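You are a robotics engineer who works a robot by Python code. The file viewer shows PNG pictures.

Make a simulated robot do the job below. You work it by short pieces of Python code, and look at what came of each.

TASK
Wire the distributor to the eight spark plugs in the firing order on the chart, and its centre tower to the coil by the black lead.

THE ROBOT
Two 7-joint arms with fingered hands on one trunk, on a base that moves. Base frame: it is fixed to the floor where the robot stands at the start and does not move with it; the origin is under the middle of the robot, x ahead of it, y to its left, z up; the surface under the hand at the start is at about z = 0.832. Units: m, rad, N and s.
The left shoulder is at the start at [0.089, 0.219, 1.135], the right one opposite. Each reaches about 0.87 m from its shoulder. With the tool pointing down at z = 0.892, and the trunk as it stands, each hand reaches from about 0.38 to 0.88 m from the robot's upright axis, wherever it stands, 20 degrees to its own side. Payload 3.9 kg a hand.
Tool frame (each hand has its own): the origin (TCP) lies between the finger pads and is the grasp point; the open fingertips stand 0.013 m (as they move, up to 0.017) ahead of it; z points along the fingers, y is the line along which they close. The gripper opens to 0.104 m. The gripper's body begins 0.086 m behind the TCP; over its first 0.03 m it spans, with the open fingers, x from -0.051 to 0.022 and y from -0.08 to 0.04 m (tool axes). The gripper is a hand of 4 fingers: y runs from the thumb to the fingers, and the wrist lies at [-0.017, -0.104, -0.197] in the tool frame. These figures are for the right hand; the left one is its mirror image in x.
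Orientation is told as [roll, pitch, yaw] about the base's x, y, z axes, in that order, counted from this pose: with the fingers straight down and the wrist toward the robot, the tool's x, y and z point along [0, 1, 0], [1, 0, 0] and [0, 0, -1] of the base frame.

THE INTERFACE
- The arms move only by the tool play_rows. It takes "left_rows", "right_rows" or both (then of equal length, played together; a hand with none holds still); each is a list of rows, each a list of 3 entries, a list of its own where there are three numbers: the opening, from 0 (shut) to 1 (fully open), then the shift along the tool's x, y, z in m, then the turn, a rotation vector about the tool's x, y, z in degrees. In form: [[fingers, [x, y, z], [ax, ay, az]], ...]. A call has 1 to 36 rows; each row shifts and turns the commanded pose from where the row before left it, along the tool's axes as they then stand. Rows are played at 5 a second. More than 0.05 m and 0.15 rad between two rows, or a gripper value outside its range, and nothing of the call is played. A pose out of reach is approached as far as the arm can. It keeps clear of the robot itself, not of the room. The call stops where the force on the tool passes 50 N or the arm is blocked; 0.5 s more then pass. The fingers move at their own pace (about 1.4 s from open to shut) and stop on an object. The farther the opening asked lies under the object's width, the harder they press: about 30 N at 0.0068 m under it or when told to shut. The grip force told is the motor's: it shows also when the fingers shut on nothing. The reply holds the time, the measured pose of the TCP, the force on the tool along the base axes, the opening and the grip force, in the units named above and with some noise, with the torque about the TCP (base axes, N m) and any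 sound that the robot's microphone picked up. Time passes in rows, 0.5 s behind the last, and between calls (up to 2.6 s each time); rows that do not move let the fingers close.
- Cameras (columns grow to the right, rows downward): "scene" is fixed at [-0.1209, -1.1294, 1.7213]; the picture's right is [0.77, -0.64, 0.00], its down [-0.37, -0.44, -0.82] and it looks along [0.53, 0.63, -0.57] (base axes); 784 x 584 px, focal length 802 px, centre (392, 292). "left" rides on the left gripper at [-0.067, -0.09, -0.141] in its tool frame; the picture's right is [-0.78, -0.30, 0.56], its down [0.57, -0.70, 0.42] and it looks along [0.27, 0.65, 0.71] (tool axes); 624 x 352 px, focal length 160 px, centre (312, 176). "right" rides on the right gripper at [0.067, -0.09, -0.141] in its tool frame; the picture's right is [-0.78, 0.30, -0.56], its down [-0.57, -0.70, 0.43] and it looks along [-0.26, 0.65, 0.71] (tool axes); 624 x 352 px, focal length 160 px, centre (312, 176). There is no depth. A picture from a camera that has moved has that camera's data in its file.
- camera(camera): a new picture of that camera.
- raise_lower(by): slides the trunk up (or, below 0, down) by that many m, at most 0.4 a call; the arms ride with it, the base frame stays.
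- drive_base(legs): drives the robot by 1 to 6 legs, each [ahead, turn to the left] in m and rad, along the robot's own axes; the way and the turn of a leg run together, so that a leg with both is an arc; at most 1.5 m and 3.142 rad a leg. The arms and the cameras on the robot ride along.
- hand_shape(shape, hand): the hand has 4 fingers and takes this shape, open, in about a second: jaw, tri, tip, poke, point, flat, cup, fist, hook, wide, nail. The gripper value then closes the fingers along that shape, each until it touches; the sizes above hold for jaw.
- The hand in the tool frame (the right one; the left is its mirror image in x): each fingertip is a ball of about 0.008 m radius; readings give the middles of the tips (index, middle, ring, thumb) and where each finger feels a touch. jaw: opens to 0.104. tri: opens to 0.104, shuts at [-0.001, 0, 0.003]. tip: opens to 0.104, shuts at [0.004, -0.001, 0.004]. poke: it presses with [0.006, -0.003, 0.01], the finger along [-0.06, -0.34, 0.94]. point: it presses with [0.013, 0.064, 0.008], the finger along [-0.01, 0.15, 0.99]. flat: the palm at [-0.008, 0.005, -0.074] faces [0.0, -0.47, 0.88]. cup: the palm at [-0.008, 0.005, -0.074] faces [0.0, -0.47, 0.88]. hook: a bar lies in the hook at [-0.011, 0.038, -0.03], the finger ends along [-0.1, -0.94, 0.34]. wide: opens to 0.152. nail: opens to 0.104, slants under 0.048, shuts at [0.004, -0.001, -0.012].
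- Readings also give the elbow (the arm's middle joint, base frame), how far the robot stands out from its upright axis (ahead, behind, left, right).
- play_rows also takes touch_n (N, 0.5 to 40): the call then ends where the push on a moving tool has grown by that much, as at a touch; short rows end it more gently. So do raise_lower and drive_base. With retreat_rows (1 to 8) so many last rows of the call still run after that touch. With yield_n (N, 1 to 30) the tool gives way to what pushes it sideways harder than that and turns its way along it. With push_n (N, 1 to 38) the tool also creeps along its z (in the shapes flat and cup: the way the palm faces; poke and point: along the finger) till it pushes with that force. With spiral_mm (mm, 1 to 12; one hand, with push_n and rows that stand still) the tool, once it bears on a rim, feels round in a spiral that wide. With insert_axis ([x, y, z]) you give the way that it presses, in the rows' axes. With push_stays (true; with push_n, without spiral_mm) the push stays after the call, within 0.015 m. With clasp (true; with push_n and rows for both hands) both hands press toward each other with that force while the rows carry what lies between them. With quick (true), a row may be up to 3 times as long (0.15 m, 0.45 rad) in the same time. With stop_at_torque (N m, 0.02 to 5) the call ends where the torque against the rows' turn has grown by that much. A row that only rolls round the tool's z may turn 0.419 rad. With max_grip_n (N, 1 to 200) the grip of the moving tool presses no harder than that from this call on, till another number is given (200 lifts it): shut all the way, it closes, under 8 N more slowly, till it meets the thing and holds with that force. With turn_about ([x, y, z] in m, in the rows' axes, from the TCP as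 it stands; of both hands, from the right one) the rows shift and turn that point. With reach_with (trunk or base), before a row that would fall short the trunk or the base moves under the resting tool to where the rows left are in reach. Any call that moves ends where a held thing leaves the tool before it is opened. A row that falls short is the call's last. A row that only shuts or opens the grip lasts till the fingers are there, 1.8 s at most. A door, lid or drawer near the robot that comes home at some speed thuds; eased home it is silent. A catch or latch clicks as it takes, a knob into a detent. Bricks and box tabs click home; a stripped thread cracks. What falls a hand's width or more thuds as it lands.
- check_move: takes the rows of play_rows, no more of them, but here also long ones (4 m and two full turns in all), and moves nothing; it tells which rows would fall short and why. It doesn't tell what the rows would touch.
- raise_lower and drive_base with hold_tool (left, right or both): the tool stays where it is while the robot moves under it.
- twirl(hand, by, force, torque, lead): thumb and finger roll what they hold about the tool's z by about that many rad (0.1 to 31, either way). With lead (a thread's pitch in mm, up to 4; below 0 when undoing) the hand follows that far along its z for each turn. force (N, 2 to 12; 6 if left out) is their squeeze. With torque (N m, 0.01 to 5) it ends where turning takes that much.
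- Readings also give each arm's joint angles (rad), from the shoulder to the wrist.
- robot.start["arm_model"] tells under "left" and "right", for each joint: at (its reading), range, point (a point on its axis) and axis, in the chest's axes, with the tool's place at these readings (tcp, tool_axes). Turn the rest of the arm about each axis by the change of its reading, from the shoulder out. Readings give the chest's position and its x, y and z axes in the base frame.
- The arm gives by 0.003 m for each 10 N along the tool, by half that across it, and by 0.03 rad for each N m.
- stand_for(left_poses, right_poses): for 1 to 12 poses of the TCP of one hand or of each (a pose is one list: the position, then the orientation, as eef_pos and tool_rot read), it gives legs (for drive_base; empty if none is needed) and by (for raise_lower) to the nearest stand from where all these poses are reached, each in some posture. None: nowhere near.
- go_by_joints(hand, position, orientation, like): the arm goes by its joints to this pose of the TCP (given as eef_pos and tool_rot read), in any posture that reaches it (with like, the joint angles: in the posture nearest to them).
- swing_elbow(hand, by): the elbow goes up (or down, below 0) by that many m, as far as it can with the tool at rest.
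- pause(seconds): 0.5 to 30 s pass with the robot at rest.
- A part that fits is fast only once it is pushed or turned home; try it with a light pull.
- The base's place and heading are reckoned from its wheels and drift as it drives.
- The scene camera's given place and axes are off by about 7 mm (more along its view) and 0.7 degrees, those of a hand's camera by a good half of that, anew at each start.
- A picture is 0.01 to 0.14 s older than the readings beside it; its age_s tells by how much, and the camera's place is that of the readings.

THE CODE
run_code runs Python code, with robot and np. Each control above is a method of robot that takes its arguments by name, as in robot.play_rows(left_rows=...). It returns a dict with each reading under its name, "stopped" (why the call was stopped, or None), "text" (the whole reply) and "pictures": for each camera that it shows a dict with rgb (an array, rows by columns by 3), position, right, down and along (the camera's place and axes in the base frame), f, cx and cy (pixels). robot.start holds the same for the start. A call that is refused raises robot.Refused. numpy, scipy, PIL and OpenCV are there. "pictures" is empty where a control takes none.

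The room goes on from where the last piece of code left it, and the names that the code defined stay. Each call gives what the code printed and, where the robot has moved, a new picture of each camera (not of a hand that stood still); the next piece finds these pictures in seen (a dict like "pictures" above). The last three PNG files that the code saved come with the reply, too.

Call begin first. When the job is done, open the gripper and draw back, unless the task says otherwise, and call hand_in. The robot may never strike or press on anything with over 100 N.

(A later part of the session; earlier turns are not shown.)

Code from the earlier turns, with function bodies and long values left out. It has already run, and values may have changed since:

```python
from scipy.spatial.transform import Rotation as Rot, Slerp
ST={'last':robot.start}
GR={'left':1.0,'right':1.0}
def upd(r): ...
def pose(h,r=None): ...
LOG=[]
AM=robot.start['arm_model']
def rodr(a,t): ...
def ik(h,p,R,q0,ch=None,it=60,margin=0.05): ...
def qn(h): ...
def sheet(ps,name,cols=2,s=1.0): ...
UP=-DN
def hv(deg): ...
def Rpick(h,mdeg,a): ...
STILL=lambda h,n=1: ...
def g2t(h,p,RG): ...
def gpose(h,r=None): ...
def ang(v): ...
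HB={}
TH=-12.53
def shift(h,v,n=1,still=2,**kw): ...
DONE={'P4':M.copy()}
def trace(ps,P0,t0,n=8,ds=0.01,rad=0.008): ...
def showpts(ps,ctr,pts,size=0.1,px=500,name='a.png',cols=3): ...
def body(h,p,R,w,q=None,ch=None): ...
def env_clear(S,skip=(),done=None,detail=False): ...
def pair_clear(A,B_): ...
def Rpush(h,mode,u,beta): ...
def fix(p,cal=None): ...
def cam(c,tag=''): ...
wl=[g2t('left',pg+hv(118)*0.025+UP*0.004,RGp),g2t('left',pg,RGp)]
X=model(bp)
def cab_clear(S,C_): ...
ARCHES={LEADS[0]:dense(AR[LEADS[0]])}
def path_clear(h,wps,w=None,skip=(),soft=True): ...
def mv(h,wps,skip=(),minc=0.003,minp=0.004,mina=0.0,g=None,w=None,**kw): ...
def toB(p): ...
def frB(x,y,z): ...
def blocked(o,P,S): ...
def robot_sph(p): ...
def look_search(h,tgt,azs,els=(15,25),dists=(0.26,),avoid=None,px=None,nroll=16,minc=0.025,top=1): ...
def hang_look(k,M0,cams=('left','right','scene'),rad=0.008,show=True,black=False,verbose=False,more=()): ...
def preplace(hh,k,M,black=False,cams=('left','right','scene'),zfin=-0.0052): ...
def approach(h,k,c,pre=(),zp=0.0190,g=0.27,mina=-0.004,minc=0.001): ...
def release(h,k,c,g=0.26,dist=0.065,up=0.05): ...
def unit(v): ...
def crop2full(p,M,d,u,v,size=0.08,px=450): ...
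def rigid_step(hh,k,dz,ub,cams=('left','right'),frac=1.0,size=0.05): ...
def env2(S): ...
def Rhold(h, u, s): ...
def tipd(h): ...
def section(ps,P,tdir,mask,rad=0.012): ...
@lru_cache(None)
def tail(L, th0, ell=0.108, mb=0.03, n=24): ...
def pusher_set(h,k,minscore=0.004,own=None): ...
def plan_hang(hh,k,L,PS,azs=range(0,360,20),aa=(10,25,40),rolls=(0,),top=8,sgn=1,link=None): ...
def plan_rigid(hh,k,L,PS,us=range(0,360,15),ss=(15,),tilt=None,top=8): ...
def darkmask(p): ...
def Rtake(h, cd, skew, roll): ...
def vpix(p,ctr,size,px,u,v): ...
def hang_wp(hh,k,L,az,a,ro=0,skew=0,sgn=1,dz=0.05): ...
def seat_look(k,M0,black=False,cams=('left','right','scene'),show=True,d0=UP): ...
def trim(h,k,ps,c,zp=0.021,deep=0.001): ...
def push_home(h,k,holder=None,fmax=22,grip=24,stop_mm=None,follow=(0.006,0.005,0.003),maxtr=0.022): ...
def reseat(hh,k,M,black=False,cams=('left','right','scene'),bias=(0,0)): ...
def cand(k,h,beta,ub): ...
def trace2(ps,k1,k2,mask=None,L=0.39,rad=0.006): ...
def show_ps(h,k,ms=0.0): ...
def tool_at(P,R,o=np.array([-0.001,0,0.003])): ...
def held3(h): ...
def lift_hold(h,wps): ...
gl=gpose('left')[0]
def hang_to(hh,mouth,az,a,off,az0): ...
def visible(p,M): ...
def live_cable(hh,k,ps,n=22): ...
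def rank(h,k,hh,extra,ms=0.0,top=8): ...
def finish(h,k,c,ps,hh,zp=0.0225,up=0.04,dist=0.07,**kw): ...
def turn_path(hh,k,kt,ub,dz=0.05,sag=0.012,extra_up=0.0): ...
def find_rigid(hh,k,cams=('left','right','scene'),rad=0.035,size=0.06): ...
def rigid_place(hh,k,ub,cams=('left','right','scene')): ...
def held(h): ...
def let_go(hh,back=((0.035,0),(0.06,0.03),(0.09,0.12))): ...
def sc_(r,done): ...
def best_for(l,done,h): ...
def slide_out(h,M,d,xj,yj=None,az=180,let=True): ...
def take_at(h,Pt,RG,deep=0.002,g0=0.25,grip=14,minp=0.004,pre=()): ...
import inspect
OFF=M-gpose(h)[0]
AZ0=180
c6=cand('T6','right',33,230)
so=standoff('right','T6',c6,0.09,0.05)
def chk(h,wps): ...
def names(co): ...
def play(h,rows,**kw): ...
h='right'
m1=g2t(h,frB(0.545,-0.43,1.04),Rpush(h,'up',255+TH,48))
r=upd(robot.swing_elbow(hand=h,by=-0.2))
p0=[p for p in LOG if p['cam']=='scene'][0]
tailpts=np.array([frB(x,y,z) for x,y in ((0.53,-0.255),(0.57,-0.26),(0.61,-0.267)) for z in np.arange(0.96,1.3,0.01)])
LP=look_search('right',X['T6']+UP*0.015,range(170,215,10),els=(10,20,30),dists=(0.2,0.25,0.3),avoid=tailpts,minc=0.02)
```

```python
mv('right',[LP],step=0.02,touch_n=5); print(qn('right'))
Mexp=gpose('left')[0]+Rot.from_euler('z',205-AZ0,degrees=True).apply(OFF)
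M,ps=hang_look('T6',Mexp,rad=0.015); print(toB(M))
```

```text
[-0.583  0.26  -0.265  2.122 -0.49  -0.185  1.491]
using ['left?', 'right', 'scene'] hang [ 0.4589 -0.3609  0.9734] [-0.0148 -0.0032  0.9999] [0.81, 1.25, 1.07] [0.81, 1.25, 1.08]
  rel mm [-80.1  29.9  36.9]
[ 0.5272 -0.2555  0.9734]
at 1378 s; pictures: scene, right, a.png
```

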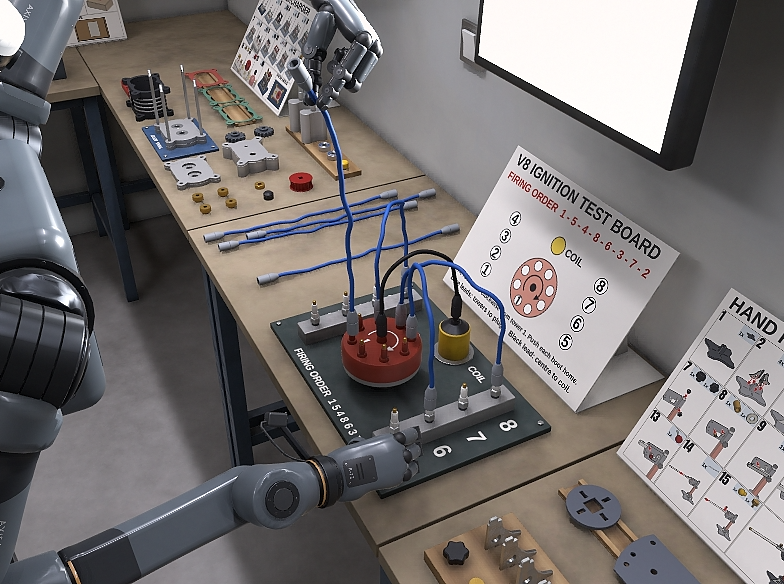

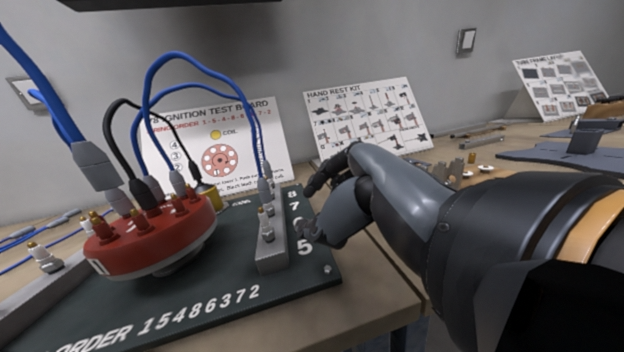

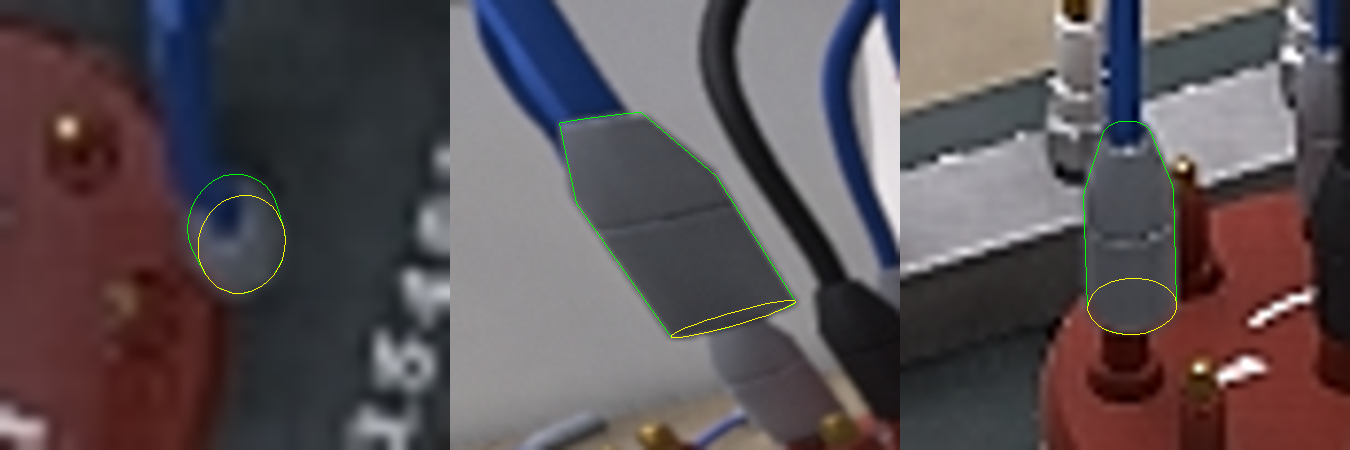

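```python
h='left'
d1=frB(0.57,-0.266,0.962)-M; shift(h,d1,10,0); 
tg=X['T6']+UP*0.014+hv(180+TH)*0.006; shift(h,tg-(M+d1),14,8); held(h)
M,ps=hang_look('T6',tg,rad=0.01)
```

```text
using ['left', 'right', 'scene'] hang [ 0.5315 -0.3888  0.9514] [-0.0016 -0.004   1.    ] [0.66, 1.11, 0.97] [0.71, 1.11, 0.99]
  rel mm [-7.5  2.1 14.9]
at 1386 s; pictures: scene, left, a.png
```

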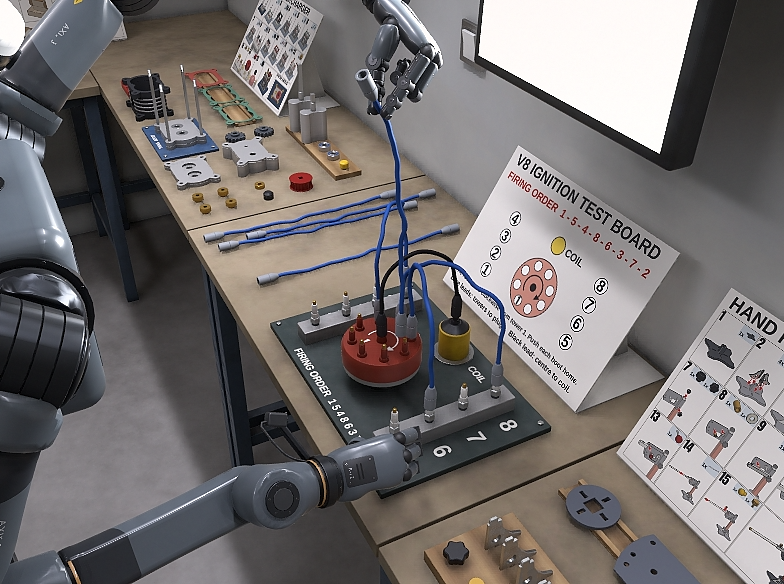

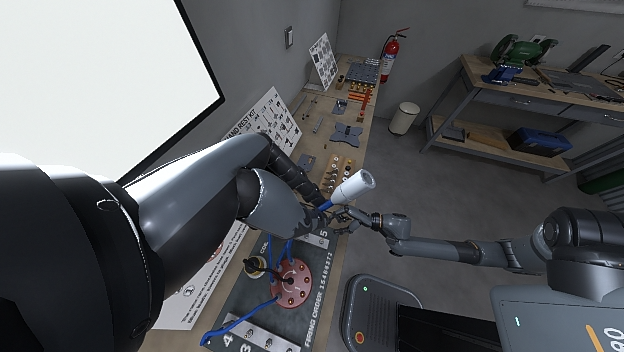

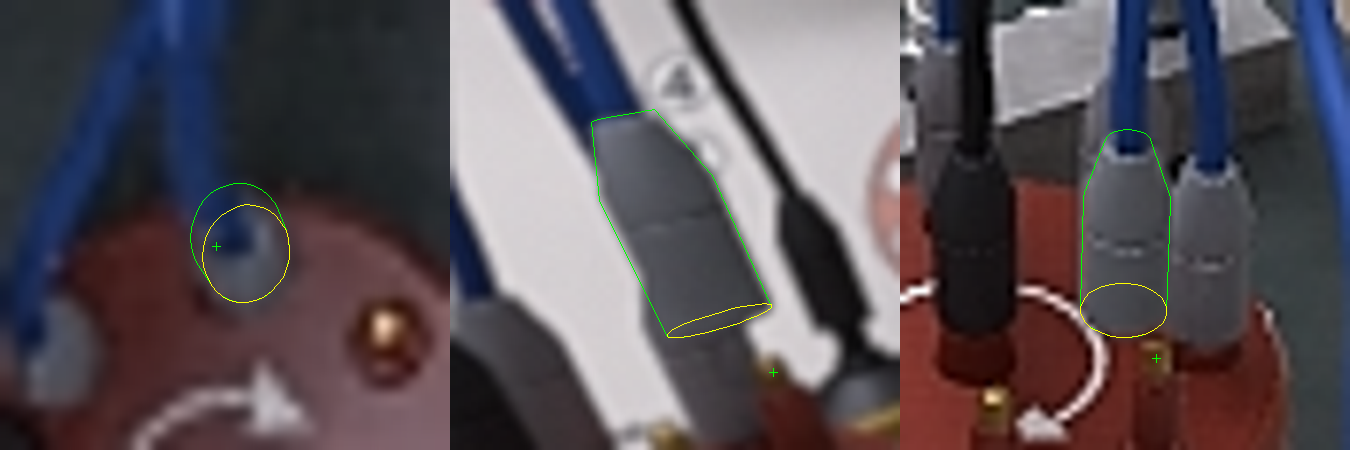

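```python
M=preplace('left','T6',M,cams=('right','scene'))
M,d,ps=seat_look('T6',M,cams=('right','scene','left'),show=True)
```

```text
using ['right', 'scene'] hang [ 0.5386 -0.3922  0.9456] [-0.0023  0.0018  1.    ] [1.01, 0.92] [1.02, 0.93]
  rel mm [-0.4 -1.4  9.1]
using ['right', 'scene'] hang [ 0.5397 -0.3913  0.9451] [-0.      0.0208  0.9998] [0.99, 0.92] [1.0, 0.92]
  rel mm [ 0.7 -0.5  8.5]
using ['right', 'scene'] hang [ 0.5421 -0.3902  0.9333] [ 0.0015 -0.0026  1.    ] [1.0, 0.95] [1.0, 0.96]
  rel mm [ 3.1  0.6 -3.3]
mouth rel [ 2.4  0.7 -3.5] top rel [ 6.1  1.5 38.4] [1.0, 0.99, 0.76] ['right', 'scene', 'left']
at 1393 s; pictures: scene, left, a.png
```

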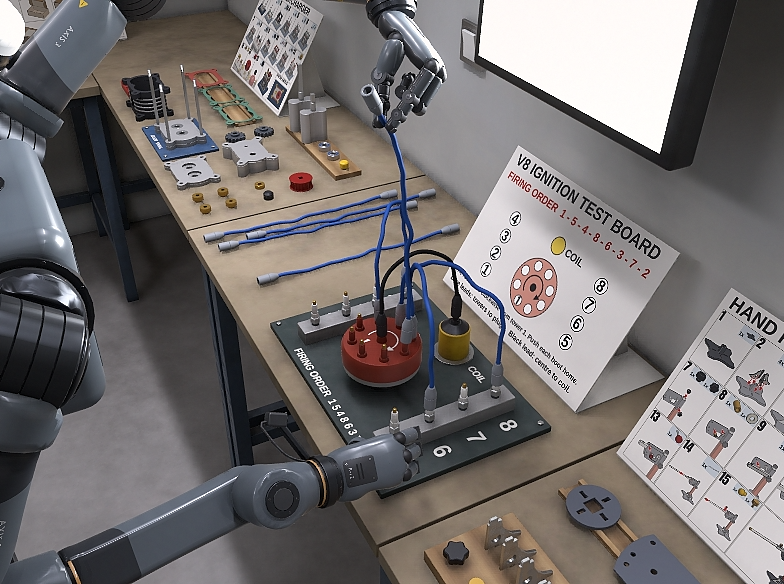

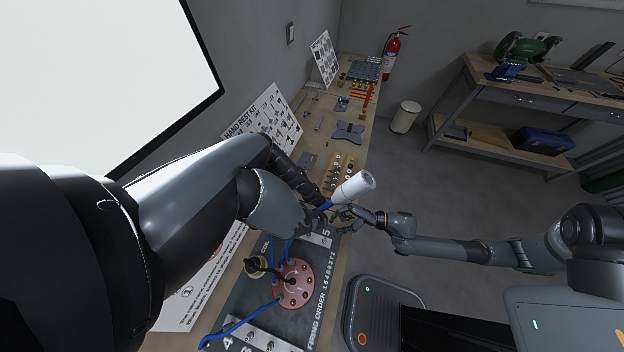

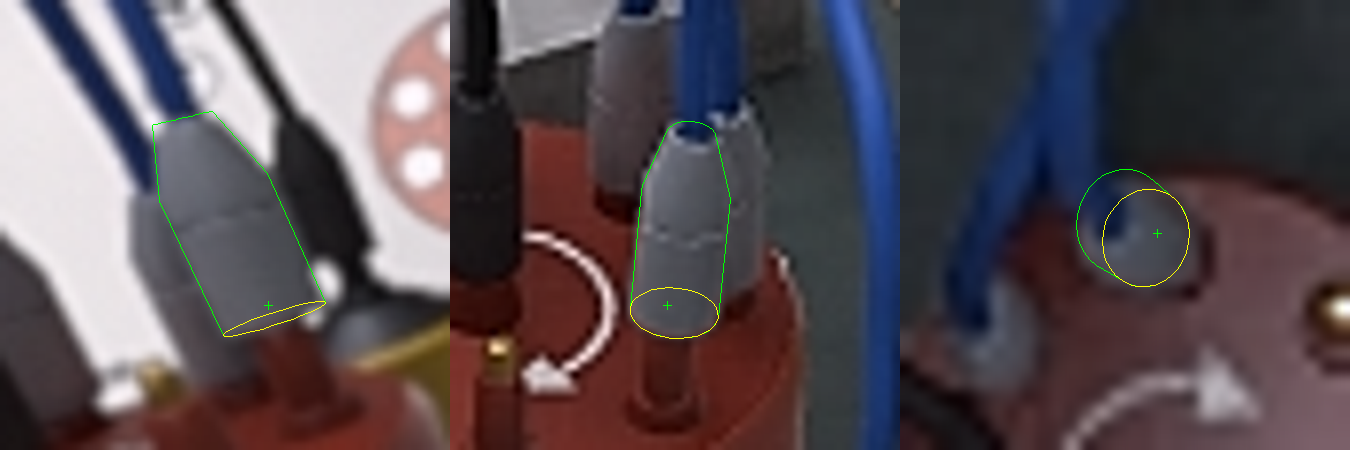

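```python
M,d,ps=reseat('left','T6',M,cams=('right','scene'),bias=(-0.0008,0))
```

```text
using ['right', 'scene'] hang [ 0.5414 -0.3903  0.9356] [-0.0346  0.0009  0.9994] [0.94, 0.96] [0.94, 0.96]
  rel mm [ 2.4  0.6 -1. ]
mouth rel [ 0.4  0.4 -5.4] top rel [-1.4  0.1 36.5] [0.94, 1.0] ['right', 'scene']
at 1399 s; pictures: scene, a.png
```

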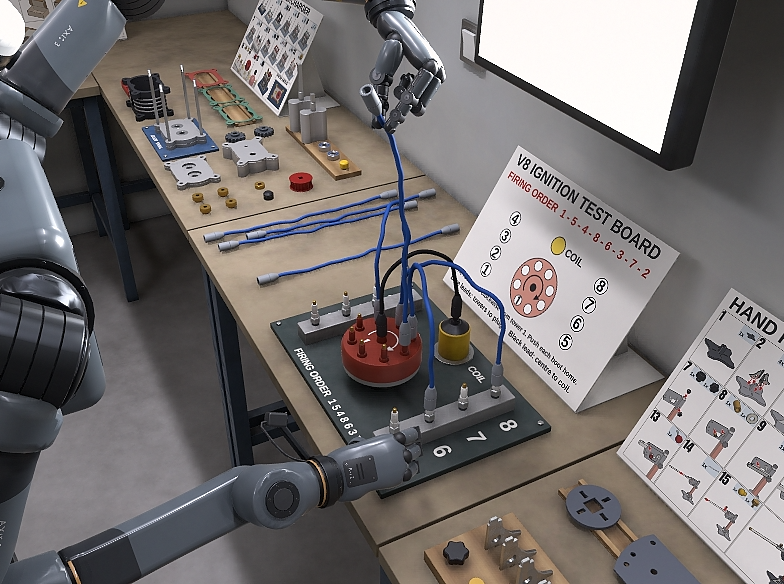

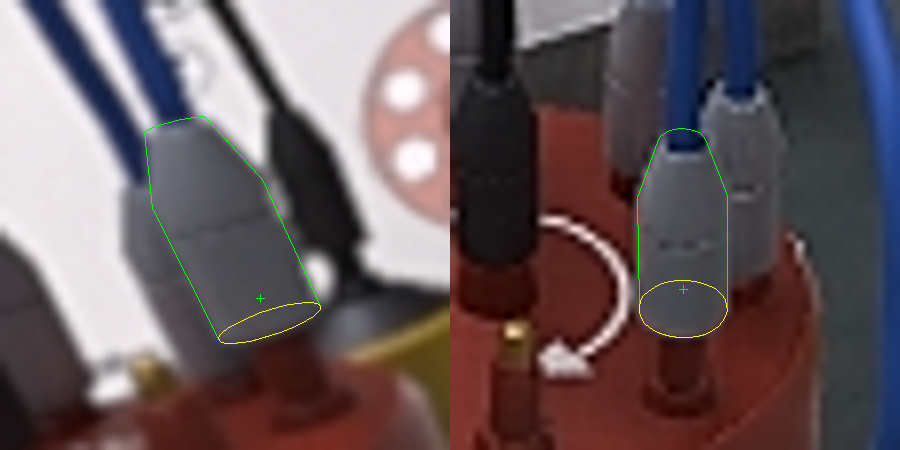

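```python
pR,RR_=pose('right')
up1=(pR+UP*0.07,RR_)
print(path_clear('right',[up1,so]))
ps=approach('right','T6',c6,pre=[up1,so],zp=0.0228); print(qn('right'))
```

```text
(0.0438, 'P5', 0.1397, 0.11, 0.0044, 'T5')
right anchor mm [ 1.3  2.1 -0.5] deg [-0.1   0.05 -0.02] n 5 rms 0.55
pinch rel [-0.2 -0.3 22.5] [ 1.1  1.8 21.9] None
[ 0.333  0.199 -0.656  1.955 -0.236 -1.653  1.836]
at 1411 s; pictures: scene, right, a.png
```

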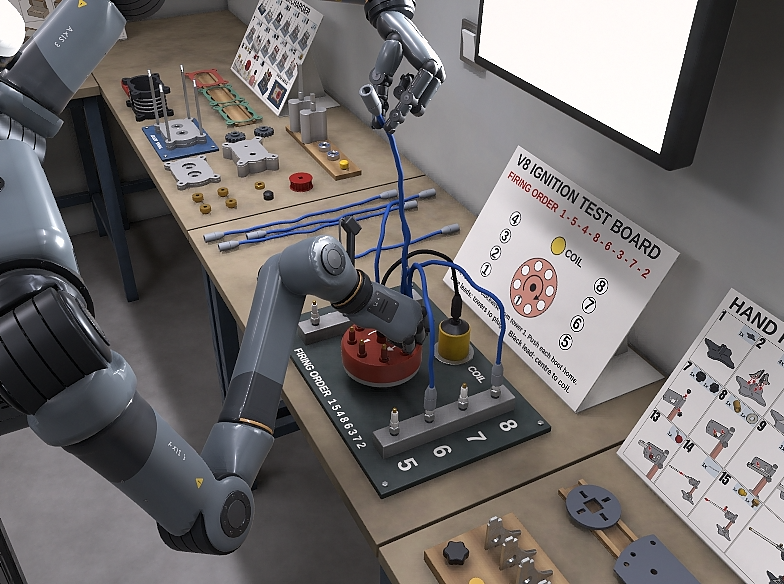

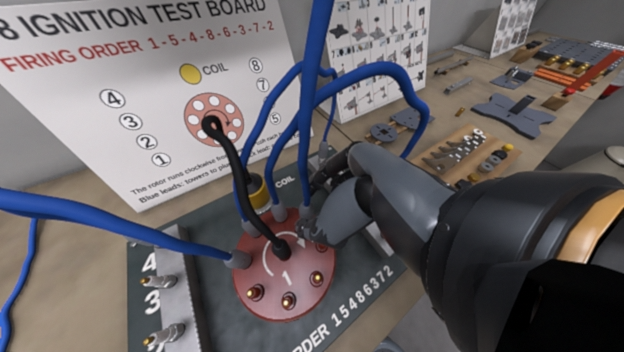

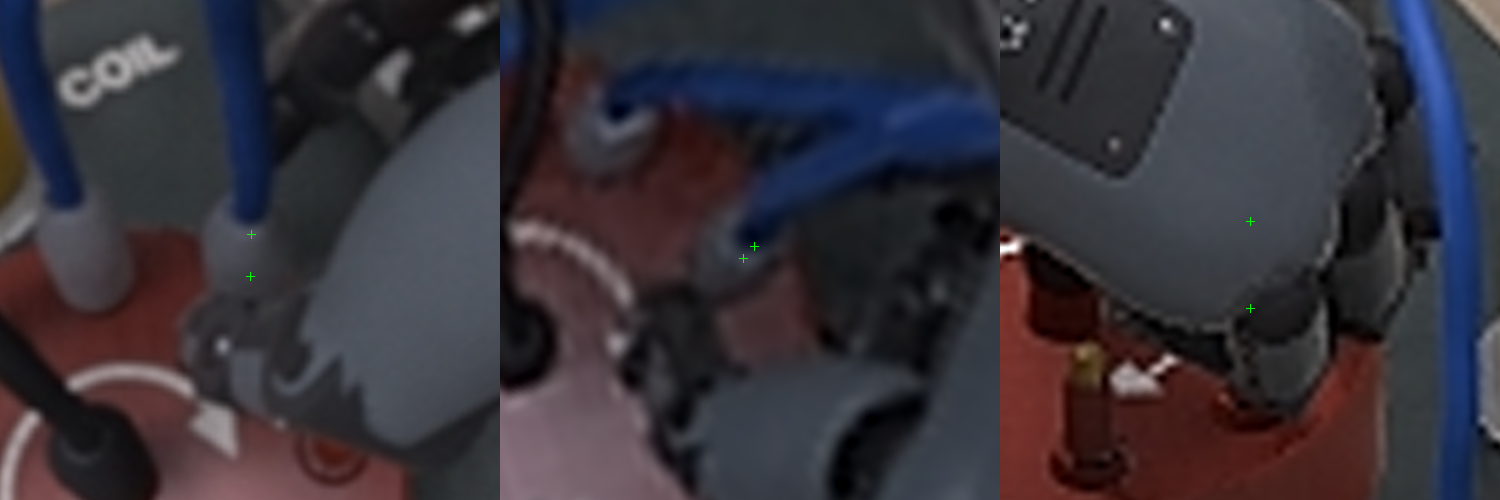

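```python
sn,ps=finish('right','T6',c6,ps,'left',zp=0.0228)
```

```text
trim [ 0.3 -0.2  0.6]
closed 0.0128 [[0.0051, 0.0073, 0.0032], None, None, [-0.0013, -0.0087, 0.0005]] [-0.23, 0.63, 0.14]
2.3mm/2N(-0,1)w12.3, 3.3mm/5N(0,0)w12.4, 6.8mm/4N(-0,0)w12.4, 7.1mm/6N(0,0)w12.6, 8.4mm/8N(0,0)w12.6, 9.1mm/9N(-0,2)w12.6, 9.3mm/10N(1,1)w12.6, 9.5mm/11N(1,0)w12.4, 9.7mm/13N(0,1)w12.4, 9.6mm/16N(1,1)w12.4, 12.1mm/13N(2,0)w12.4 snap, 14.4mm/14N(0,1)w12.4, 14.6mm/15N(2,1)w12.4, 15.5mm/17N(-1,-0)w12.5
F [-1.07 -0.19 16.86] drift [  1.8   0.9 -15.5] touch [[0.0062, 0.0069, 0.003], None, None, [0.0018, -0.009, 0.0008]]
snap True unloaded [-0.05  0.32  1.  ]
mouth rel [  1.7   0.4 -24.1] top rel [ 2.9 -0.3 17.9] [0.7, 0.83] ['left', 'right']
at 1444 s; pictures: scene, right, left, a.png
```

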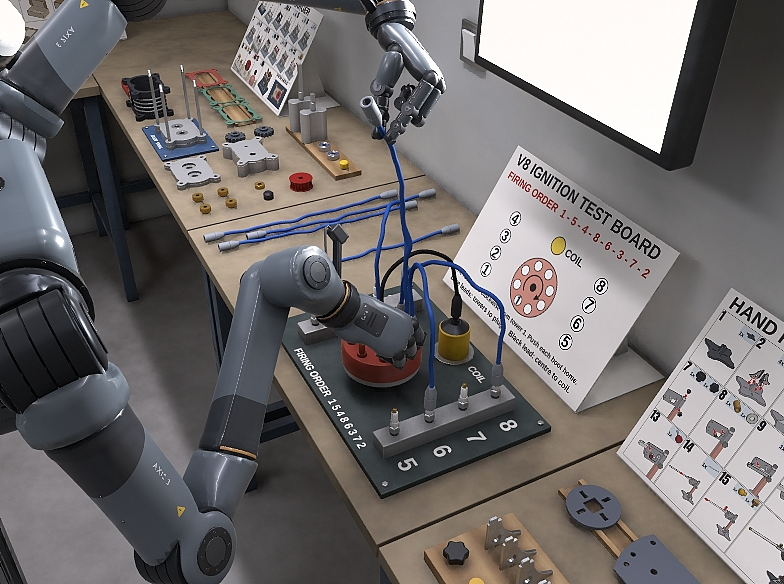

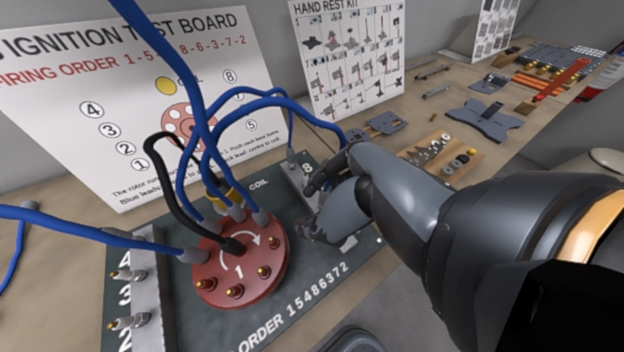

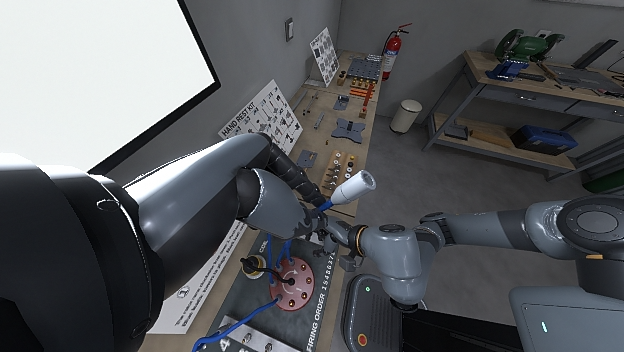

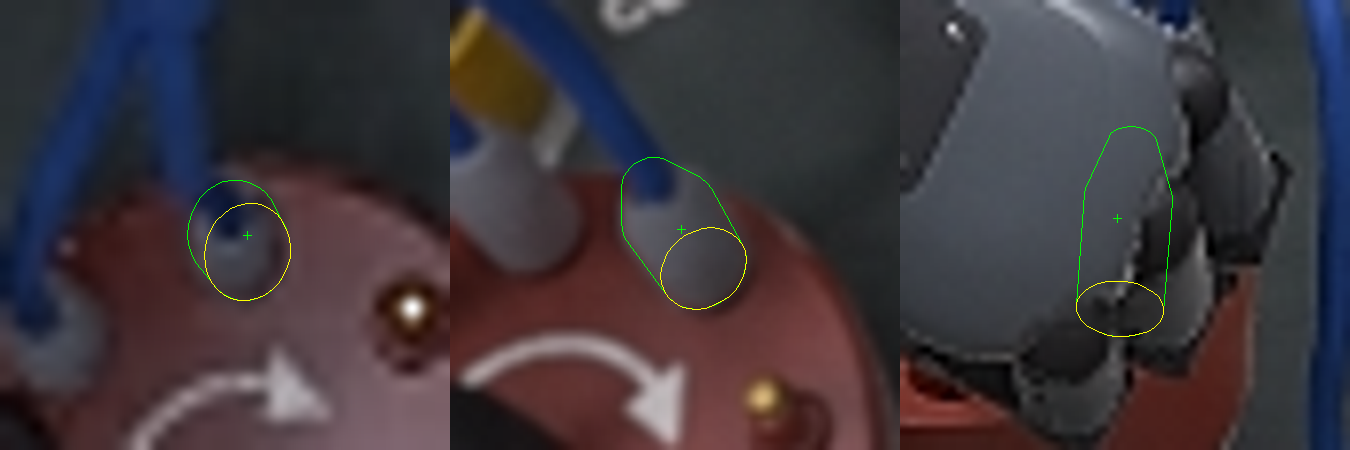

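```python
DONE['T6']=X['T6']-UP*0.02
```

```text
at 1444 s; pictures: none, as the robot has not moved
```

```python
show_ps('right','P3',-0.004); print(); show_ps('left','P3',0.0)
print(HB)
```

```text
P3 right [(33, 210, 11, 16, 0.2), (25, 210, 14, 21, 0.1), (42, 210, 11, 11, 0.2), (52, 210, 12, 8, 0.2), (25, 220, -1, 14, 0.2), (33, 220, -2, 9, 0.2), (42, 220, -6, 5, 0.2), (25, 230, -9, 0, 0.3), (25, 320, -14, -2, 0.7), (25, 330, -14, -3, 0.6), (25, 310, -16, 1, 0.7), (33, 230, -14, -3, 0.3), (25, 250, -19, 5, 0.5)]

P3 left [(25, 100, 18, 16, 0.6), (25, 110, 25, 21, 0.6), (25, 120, 21, 25, 0.6), (25, 130, 8, 24, 0.5), (33, 90, 13, 13, 0.7), (33, 100, 21, 17, 0.6), (33, 110, 26, 21, 0.6), (33, 120, 31, 23, 0.6), (33, 130, 32, 24, 0.6), (33, 140, 19, 23, 0.5), (42, 90, 16, 13, 0.7), (42, 100, 22, 17, 0.6), (42, 110, 27, 20, 0.6), (42, 120, 31, 20, 0.6)]
{'right': (array([ 0.0608, -0.0183,  0.0488]), array([-0.4346,  0.174 , -0.8837])), 'left': (array([-0.1383, -0.0284,  0.0435]), array([ 0.9589,  0.1498, -0.241 ]))}
at 1444 s; pictures: none, as the robot has not moved
```

```python
PSr=pusher_set('right','P3',0.002)
resA=plan_rigid('left','P3',0.027,PSr,us=range(30,190,10),ss=(0,15,30))
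print()
PSl=pusher_set('left','P3',0.004)
resB=plan_rigid('right','P3',0.10,PSl,us=range(170,230,10),ss=(15,))
for x in PSr: print(x[1]['beta'],x[1]['ub'],x[1]['q'].round(2))
print(AM['right']['lo'],AM['right']['hi'])
```

```text
13.5 u200 s15 mg0.96 env31 ar16 | push 52,90 mg0.73 ar18 env13 pair27 q[0.9, 0.6, -1.2, 1.6, -1.0, -0.1, 0.9]
10.3 u190 s15 mg0.88 env48 ar28 | push 52,80 mg0.85 ar11 env9 pair27 q[1.1, 0.6, -1.4, 1.6, -0.7, -0.5, 0.7]
8.6 u180 s15 mg0.85 env73 ar37 | push 52,80 mg0.85 ar11 env9 pair14 q[1.1, 0.5, -1.5, 1.7, -0.5, -0.8, 0.7]
25 210 [ 1.05 -0.26 -1.02  0.84  0.14 -1.71  2.56]
25 220 [ 0.98 -0.16 -1.04  1.01  0.11 -1.67  2.42]
33 210 [ 0.9  -0.25 -0.97  0.96 -0.1  -1.67  2.6 ]
33 220 [ 0.82 -0.17 -0.97  1.1  -0.13 -1.59  2.43]
42 210 [ 0.75 -0.24 -0.94  1.04 -0.33 -1.57  2.65]
42 220 [ 0.67 -0.17 -0.92  1.18 -0.35 -1.47  2.48]
52 210 [ 0.61 -0.24 -0.92  1.08 -0.56 -1.43  2.74]
[-1.1519 -0.4014 -2.5656  0.0349 -2.8623 -2.0071 -3.002 ] [2.9671 2.5656 2.5656 2.5133 2.8623 2.0071 3.002 ]
at 1444 s; pictures: none, as the robot has not moved
```

```python
out=[]
JT6=X['T6']+UP*0.022
for az in (100,120,140):
  for a in (5,20):
    for lroll in (0,20,35):
        m=hv(az+TH); cd=m*np.cos(np.radians(a))+UP*np.sin(np.radians(a))
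        PL=JT6+m*(0.165 if a==5 else 0.15)+UP*(0.245 if a==5 else 0.275)
        for sg in (1,-1):
            RGl=rodr(cd,np.radians(sg*lroll))@Rpick('left',az+TH,a)
            if lroll and RGl[:,2]@hv(az+TH+90)<0: continue      # left fingers lean toward the robot, body away
            if lroll==0 and sg<0: continue
            pl_,Rl_=g2t('left',PL,RGl); ql,e,mgl,_=ik('left',pl_,Rl_,qn('left'))
            if e>0.002 or mgl<0.2: continue
            SLh=body('left',pl_,Rl_,0.005,ql)
            if env_clear(SLh)[0]<0.03: continue
            PR=PL-cd*0.073
            for roll in (-90,-75,-60,60,75,90):
                RGr=Rtake('right',cd,15,roll)
                if RGr[:,2]@hv(az+TH+90)>0: continue
                pr_,Rr_=g2t('right',PR,RGr); qr,e,mgr,_=ik('right',pr_,Rr_,resB[0]['q'])
                if e>0.002 or mgr<0.15: continue
                SR=np.vstack([body('right',pr_,Rr_,0.03,qr),body('right',pr_-RGr[:,2]*0.05,Rr_,0.03)])
                out.append((az,a,lroll,roll,round(mgl,2),round(mgr,2),round(pair_clear(SR,SLh),3),round(min(cab_clear(SR,C_) for C_ in ARCHES.values()),3),round(env_clear(SLh)[0],2),qr.round(1).tolist(),PL,RGl,RGr))
for o in sorted(out,key=lambda o:-min(o[6],0.03)-0.02*min(o[4],o[5],0.6))[:20]: print(*o[:10])
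```

```text
140 5 35 -90 0.55 0.48 0.019 0.09 0.17 [0.1, 0.3, -0.5, 2.0, -0.4, 0.4, 1.3]
140 5 20 -90 0.56 0.48 0.018 0.09 0.18 [0.1, 0.3, -0.5, 2.0, -0.4, 0.4, 1.3]
140 20 35 -90 0.41 0.43 0.019 0.092 0.13 [0.0, 0.2, -0.5, 2.1, -0.4, 0.2, 1.4]
140 5 0 -90 0.57 0.48 0.017 0.09 0.2 [0.1, 0.3, -0.5, 2.0, -0.4, 0.4, 1.3]
140 5 0 -75 0.57 0.36 0.018 0.108 0.2 [0.2, 0.6, -0.5, 2.2, -0.4, 0.1, 1.6]
140 5 35 -75 0.55 0.36 0.018 0.108 0.17 [0.2, 0.6, -0.5, 2.2, -0.4, 0.1, 1.6]
140 20 20 -90 0.35 0.43 0.018 0.092 0.14 [0.0, 0.2, -0.5, 2.1, -0.4, 0.2, 1.4]
140 20 35 -75 0.41 0.32 0.018 0.103 0.13 [0.2, 0.6, -0.5, 2.2, -0.3, -0.0, 1.7]
140 5 20 -75 0.56 0.36 0.017 0.108 0.18 [0.2, 0.6, -0.5, 2.2, -0.4, 0.1, 1.6]
140 5 0 -60 0.57 0.25 0.019 0.114 0.2 [0.5, 1.1, -0.7, 2.3, -0.2, -0.1, 1.7]
140 20 0 -75 0.3 0.32 0.018 0.103 0.15 [0.2, 0.6, -0.5, 2.2, -0.3, -0.0, 1.7]
140 20 0 -60 0.3 0.25 0.019 0.109 0.15 [0.4, 1.0, -0.6, 2.3, 0.0, -0.2, 1.8]
140 20 20 -75 0.35 0.32 0.017 0.103 0.14 [0.2, 0.6, -0.5, 2.2, -0.3, -0.0, 1.7]
120 5 0 -75 0.26 0.36 0.018 0.113 0.14 [0.2, 0.3, -0.6, 2.2, -0.7, -0.3, 1.5]
120 5 0 -60 0.26 0.2 0.019 0.119 0.14 [0.4, 0.7, -0.7, 2.3, -0.3, -0.7, 1.5]
140 5 20 -60 0.56 0.25 0.018 0.114 0.18 [0.5, 1.1, -0.7, 2.3, -0.2, -0.1, 1.7]
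140 20 0 -90 0.3 0.43 0.017 0.092 0.15 [0.0, 0.2, -0.5, 2.1, -0.4, 0.2, 1.4]
140 20 20 -60 0.35 0.25 0.018 0.109 0.14 [0.4, 1.0, -0.6, 2.3, 0.0, -0.2, 1.8]
120 5 0 -90 0.26 0.33 0.017 0.106 0.14 [-0.0, -0.1, -0.5, 2.1, -0.4, 0.2, 0.8]
140 5 35 -60 0.55 0.25 0.017 0.114 0.17 [0.5, 1.1, -0.7, 2.3, -0.2, -0.1, 1.7]
at 1444 s; pictures: none, as the robot has not moved
```

```python
mv('right',[g2t('right',frB(0.53,-0.40,1.03),Rpush('right','up',235+TH,55))],step=0.02,touch_n=5)
h='left'; wl=[]
for az,a,r_,z_ in ((185,28,0.09,0.325),(160,17,0.125,0.29),(135,5,0.162,0.245)):
    wl.append(g2t(h,JT6+hv(az+TH)*r_+UP*z_,Rpick(h,az+TH,a)))
print((gpose(h)[0]-JT6).round(3),path_clear(h,wl))
mv(h,wl,step=0.012,astep=0.06,touch_n=3); held(h); print(tipd(h),ST['last']['left_mean force'])
```

```text
NOT CLEAR (0.0565, 'P6', 0.1233, -0.01, -0.0009, 'T5')
Traceback (most recent call last):
  File "code242", line 1, in <module>
    mv('right',[g2t('right',frB(0.53,-0.40,1.03),Rpush('right','up',235+TH,55))],step=0.02,touch_n=5)
    ~~^^^^^^^^^^^^^^^^^^^^^^^^^^^^^^^^^^^^^^^^^^^^^^^^^^^^^^^^^^^^^^^^^^^^^^^^^^^^^^^^^^^^^^^^^^^^^^^
  File "code67", line 19, in mv
    if pc[0]<minc or pc[2]<minp or pc[4]<mina: print('NOT CLEAR',pc); raise Abort('clearance')
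                                                                      ^^^^^^^^^^^^^^^^^^^^^^^^
Abort: clearance
at 1444 s; pictures: none, as the robot has not moved
```

```python
for P_,u_,b_ in (((0.52,-0.35,1.0),225,50),((0.52,-0.36,1.01),225,65),((0.53,-0.35,1.02),220,70),((0.52,-0.38,1.0),230,45)):
    w_=[g2t('right',frB(*P_),Rpush('right','up',u_+TH,b_))]; print(P_,u_,b_,path_clear('right',w_),chk('right',w_).split('\n')[0][:90])
```

```text
(0.52, -0.35, 1.0) 225 50 (0.0584, 'P6', 0.1328, 0.06, 0.0113, 'T5') every row is in reach
(0.52, -0.36, 1.01) 225 65 (0.0581, 'P6', 0.1342, 0.05, 0.0077, 'T5') every row is in reach
(0.53, -0.35, 1.02) 220 70 (0.0591, 'P6', 0.13, 0.1, 0.0062, 'T5') every row is in reach
(0.52, -0.38, 1.0) 230 45 (0.0538, 'P6', 0.1267, 0.05, 0.0031, 'T5') every row is in reach
at 1444 s; pictures: scene
```

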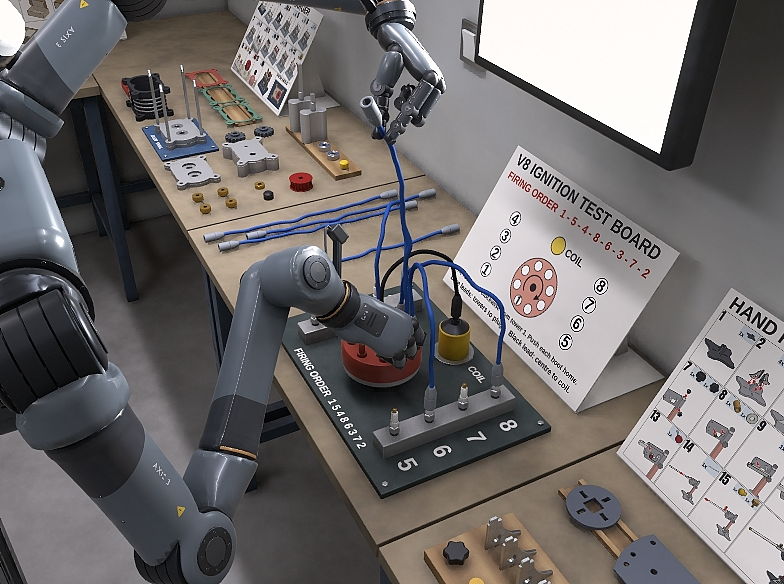

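```python
mv('right',[g2t('right',frB(0.52,-0.345,1.0),Rpush('right','up',225+TH,50)),g2t('right',frB(0.515,-0.345,1.03),Rpush('right','up',220+TH,70))],step=0.02,touch_n=5)
h='left'; wl=[]
for az,a,r_,z_ in ((185,28,0.09,0.325),(160,17,0.125,0.29),(135,5,0.162,0.245)):
    wl.append(g2t(h,JT6+hv(az+TH)*r_+UP*z_,Rpick(h,az+TH,a)))
print((gpose(h)[0]-JT6).round(3),path_clear(h,wl))
mv(h,wl,step=0.012,astep=0.06,touch_n=3); held(h); print(tipd(h),ST['last']['left_mean force'],qn('right'))
```

```text
[-0.054 -0.016  0.345] (0.1563, 'light', 0.1607, 0.26, 0.1641, 'T3')
0.0193 [0.09, 0.48, -0.07] [-0.36   0.326 -0.606  2.466 -0.579 -1.025  2.196]
at 1457 s; pictures: scene, right, left
```

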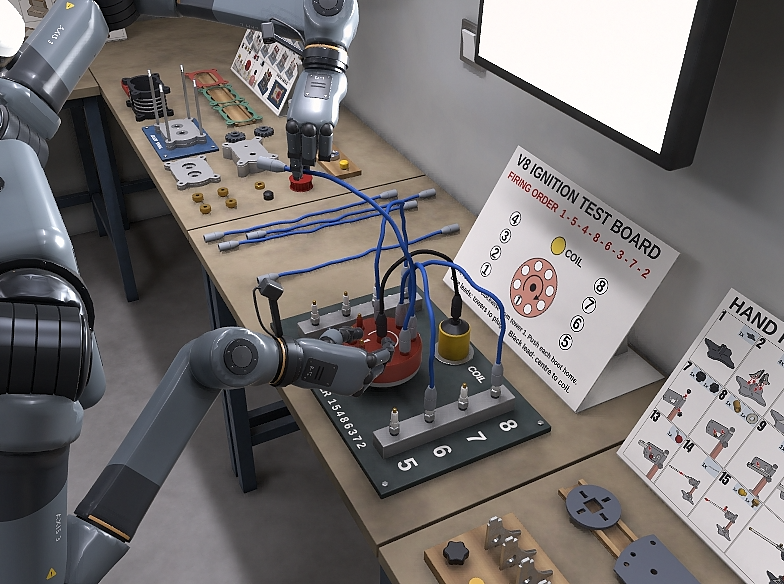

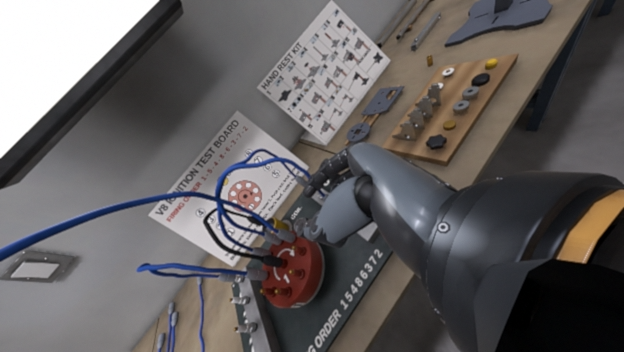

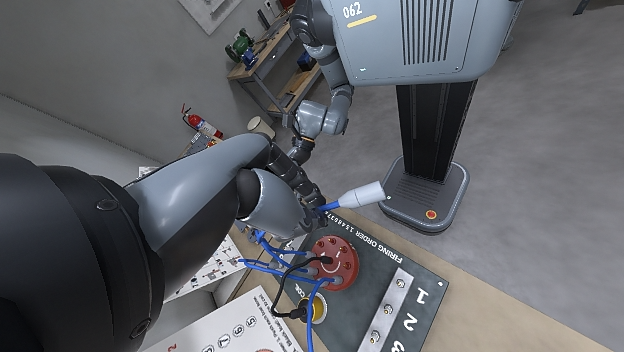

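```python
PL,RGl=gpose('left'); az=135; m=hv(az+TH)
cd=unit(m*np.cos(np.radians(20))+UP*np.sin(np.radians(20))); PR=PL-m*0.078-UP*0.017; print(toB(PR))
for roll in (-70,-80,-90):
  for bk in (0.05,0.07):
    RGr=Rtake('right',cd,15,roll); w_=[g2t('right',frB(0.515,-0.32,1.13),Rpush('right','up',228+TH,80)),g2t('right',PR-RGr[:,2]*bk,RGr)]
    print(roll,bk,path_clear('right',w_),chk('right',w_+[g2t('right',PR,RGr)]).split('\n')[0][:130])
```

```text
[ 0.5527 -0.2059  1.1849]
-70 0.05 (0.1086, 'P5', 0.0469, -0.04, 0.0519, 'T5') right hand would fall short: row 2, 3, 4 (row 2: joint 4 at its end (1 is at the shoulder); short by 0.024 m and 0.052 rad; anothe
-70 0.07 (0.1086, 'P5', 0.0592, -0.04, 0.0519, 'T5') right hand would fall short: row 2, 3, 4 (row 2: joint 4 at its end (1 is at the shoulder); short by 0.024 m and 0.052 rad; anothe
-80 0.05 (0.1086, 'P5', 0.0495, -0.04, 0.0519, 'T5') right hand would fall short: row 2, 3, 4 (row 2: joint 4 at its end (1 is at the shoulder); short by 0.024 m and 0.052 rad; anothe
-80 0.07 (0.1086, 'P5', 0.0629, -0.04, 0.0519, 'T5') right hand would fall short: row 2, 3, 4 (row 2: joint 4 at its end (1 is at the shoulder); short by 0.024 m and 0.052 rad; anothe
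-90 0.05 (0.1086, 'P5', 0.0529, -0.04, 0.0519, 'T5') right hand would fall short: row 2, 3, 4 (row 2: joint 4 at its end (1 is at the shoulder); short by 0.024 m and 0.052 rad; anothe
-90 0.07 (0.1086, 'P5', 0.0672, -0.04, 0.0519, 'T5') right hand would fall short: row 2, 3, 4 (row 2: joint 4 at its end (1 is at the shoulder); short by 0.024 m and 0.052 rad; anothe
at 1457 s; pictures: scene
```

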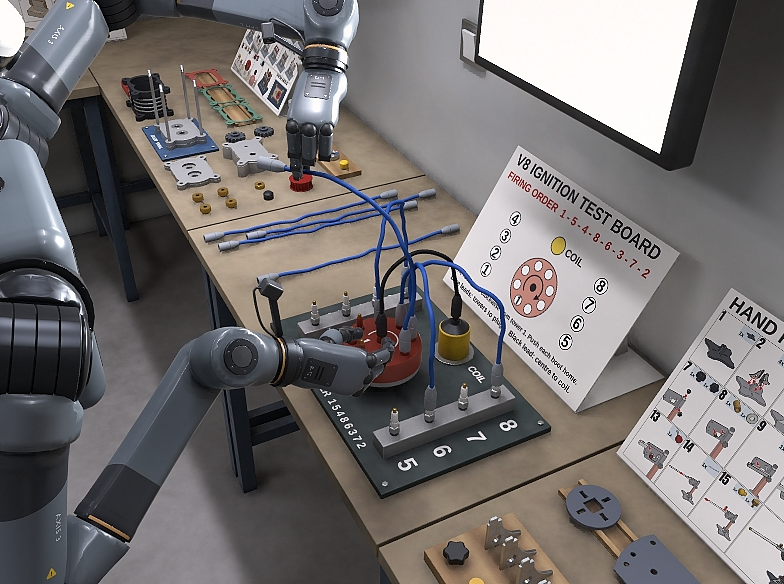

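```python
for roll in (-75,-85,-95):
  for bk in (0.045,0.06):
    RGr=Rtake('right',cd,15,roll); w_=[g2t('right',PR-RGr[:,2]*bk,RGr)]
    print(roll,bk,toB(PR-RGr[:,2]*bk).round(3),path_clear('right',w_),chk('right',w_+[g2t('right',PR,RGr)]).split('\n')[0][:130])
```

```text
-75 0.045 [ 0.533 -0.246  1.191] (0.1051, 'P5', 0.0455, 0.05, 0.0501, 'T5') every row is in reach
-75 0.06 [ 0.527 -0.259  1.194] (0.1056, 'P5', 0.0542, 0.05, 0.0507, 'T5') every row is in reach
-85 0.045 [ 0.531 -0.245  1.184] (0.1044, 'P5', 0.0482, 0.06, 0.0511, 'T5') every row is in reach
-85 0.06 [ 0.523 -0.258  1.184] (0.1055, 'P5', 0.0577, 0.06, 0.0517, 'T5') every row is in reach
-95 0.045 [ 0.529 -0.243  1.177] (0.1036, 'P5', 0.0515, 0.07, 0.0517, 'T5') right hand would fall short: row 9, 10, 11, 12, 13, 14 (row 9: joint 7 at its end (1 is at the shoulder); short by 0.011 m and 0.0
-95 0.06 [ 0.521 -0.256  1.175] (0.1045, 'P5', 0.0618, 0.07, 0.0523, 'T5') right hand would fall short: row 9, 10, 11, 12, 13, 14 (row 9: joint 7 at its end (1 is at the shoulder); short by 0.011 m and 0.0
at 1457 s; pictures: scene
```

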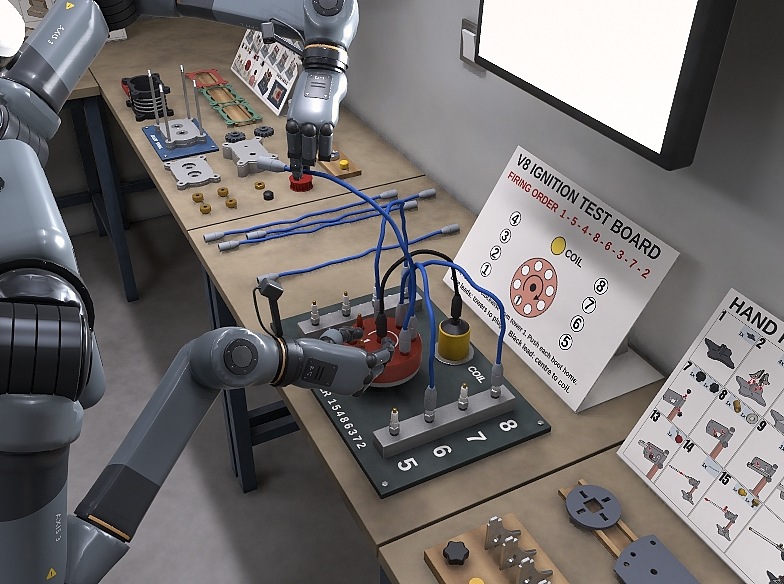

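```python
RGr=Rtake('right',cd,15,-78); mv('right',[g2t('right',PR-RGr[:,2]*0.055,RGr)],step=0.015,touch_n=4,g=0.27,exact=True); print(qn('right'))
ps=[cam('right'),cam('scene'),cam('left')]
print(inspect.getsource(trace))
gl=gpose('left')[0]
showpts(ps,PR,[PR,gl,gpose('right')[0]],0.1,500)
```

```text
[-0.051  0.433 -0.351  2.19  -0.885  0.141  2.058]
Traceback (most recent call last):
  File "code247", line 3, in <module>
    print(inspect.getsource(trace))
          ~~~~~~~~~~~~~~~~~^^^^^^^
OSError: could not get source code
at 1467 s; pictures: scene, right
```

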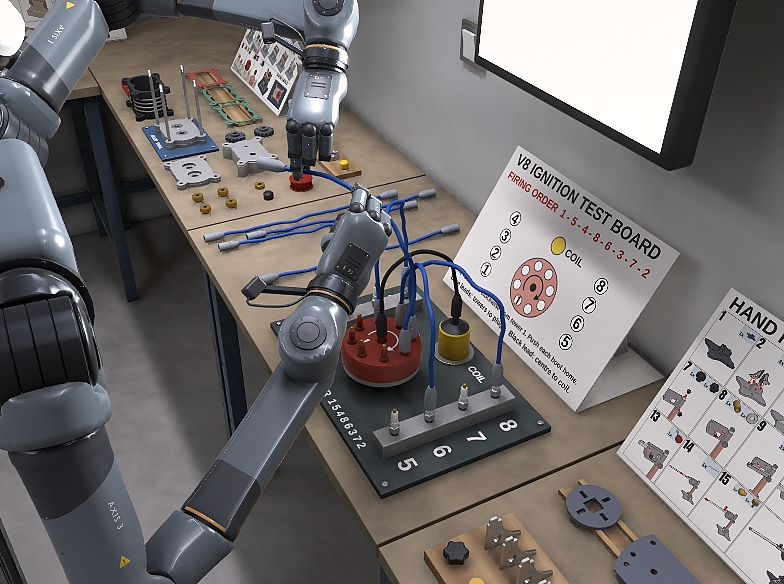

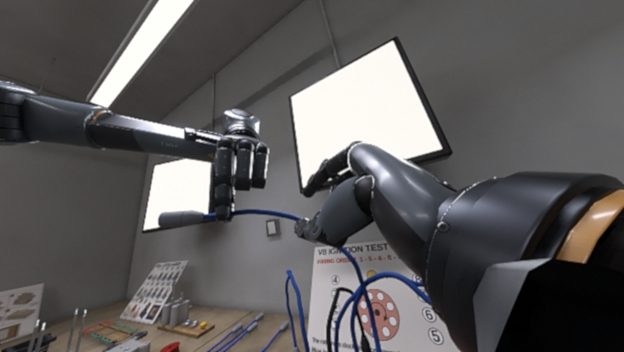

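```python
gl=gpose('left')[0]
T_,s_=trace(ps[:2],gl-m*0.015,-m,n=8,rad=0.008); print(toB(T_).round(4),s_)
showpts(ps,PR,list(T_)+[gl,gpose('right')[0]],0.1,550);
```

```text
[[ 0.5081 -0.1613  1.202 ]
 [ 0.517  -0.1658  1.2017]
 [ 0.525  -0.1715  1.2008]
 [ 0.5319 -0.1784  1.199 ]
 [ 0.5379 -0.1861  1.197 ]
 [ 0.5432 -0.194   1.1945]
 [ 0.5488 -0.2016  1.1913]
 [ 0.5535 -0.2093  1.1882]
 [ 0.5586 -0.2165  1.1841]] [0.76, 0.78, 0.8, 0.81, 0.82, 0.83, 0.41, 0.37]
at 1467 s; pictures: a.png
```

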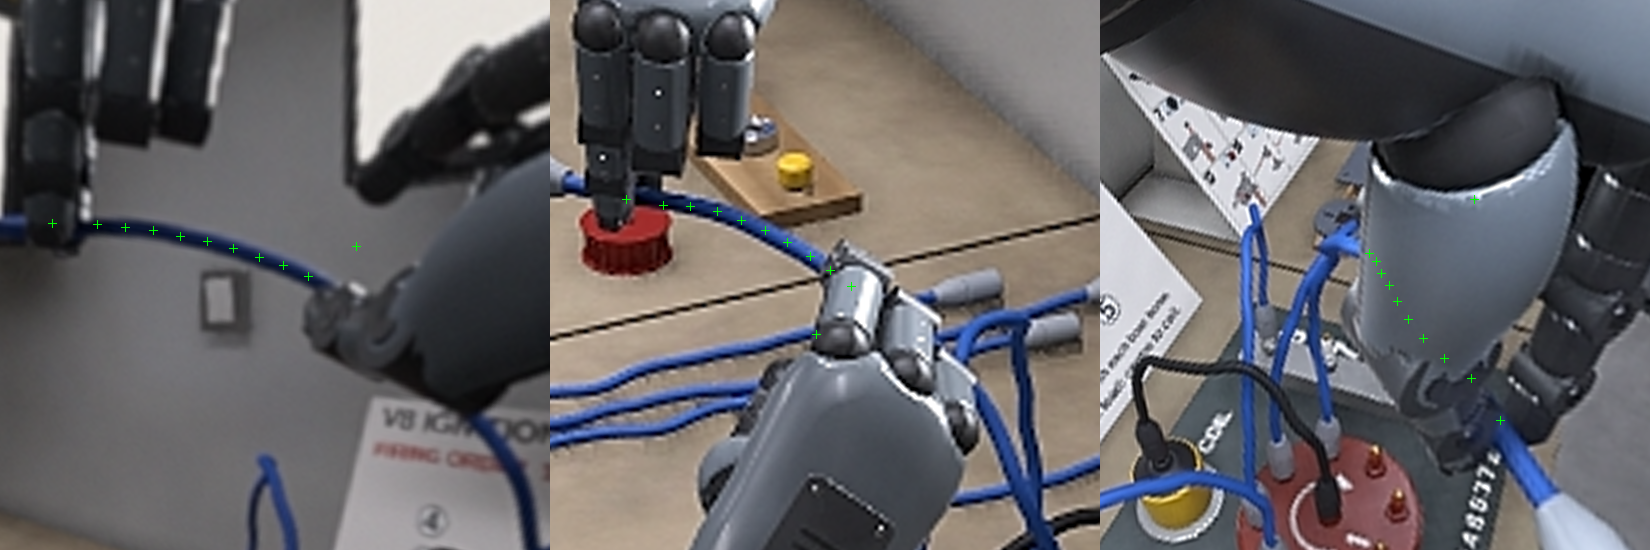

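```python
def take2(h,Pt,RG,deep=0.001,g0=0.25,grip=14,close=True,pre=True):
    z=RG[:,2]
    if pre: mv(h,[g2t(h,Pt-z*0.03,RG),g2t(h,Pt-z*0.016,RG)],g=g0,exact=True,step=0.012,minp=0.002,minc=0.001,mina=-0.002)
    mv(h,[g2t(h,Pt+z*deep,RG)],step=0.004,exact=True,minp=0.002,minc=-0.002,mina=-0.002)
    a0=cam(h); s0=cam('scene'); g0_=gpose(h)[0]; print('err mm (tool)',(RG.T@(g0_-Pt-z*deep)*1000).round(1),ST['last'].get(h+'_touch'))
    ims=showpts([a0,s0],g0_,[g0_],0.05,450,None)
    if close:
        GR[h]=0.0; r=play(h,STILL(h,5),max_grip_n=grip); print('tipd',tipd(h),r[h+'_fingertips'][0],r[h+'_fingertips'][3],r.get(h+'_touch'))
        ims+=showpts([cam(h),cam('scene')],g0_,[g0_],0.05,450,None)
    sheet(ims,'a.png',2); return a0,s0
Pt=T_[6]; cd=unit(T_[4]-T_[8]); RGr=Rtake('right',cd,15,-78); print(cd,ang(cd)-TH)
take2('right',Pt,RGr);
```

```text
[-0.3513  0.8759  0.3306] 124.28663998744085
err mm (tool) [-0.7  0.1 -1.5] None
tipd 0.0174 [0.0071, 0.0046, 0.0058] [0.0, -0.0112, 0.004] None
at 1477 s; pictures: scene, right, a.png
```

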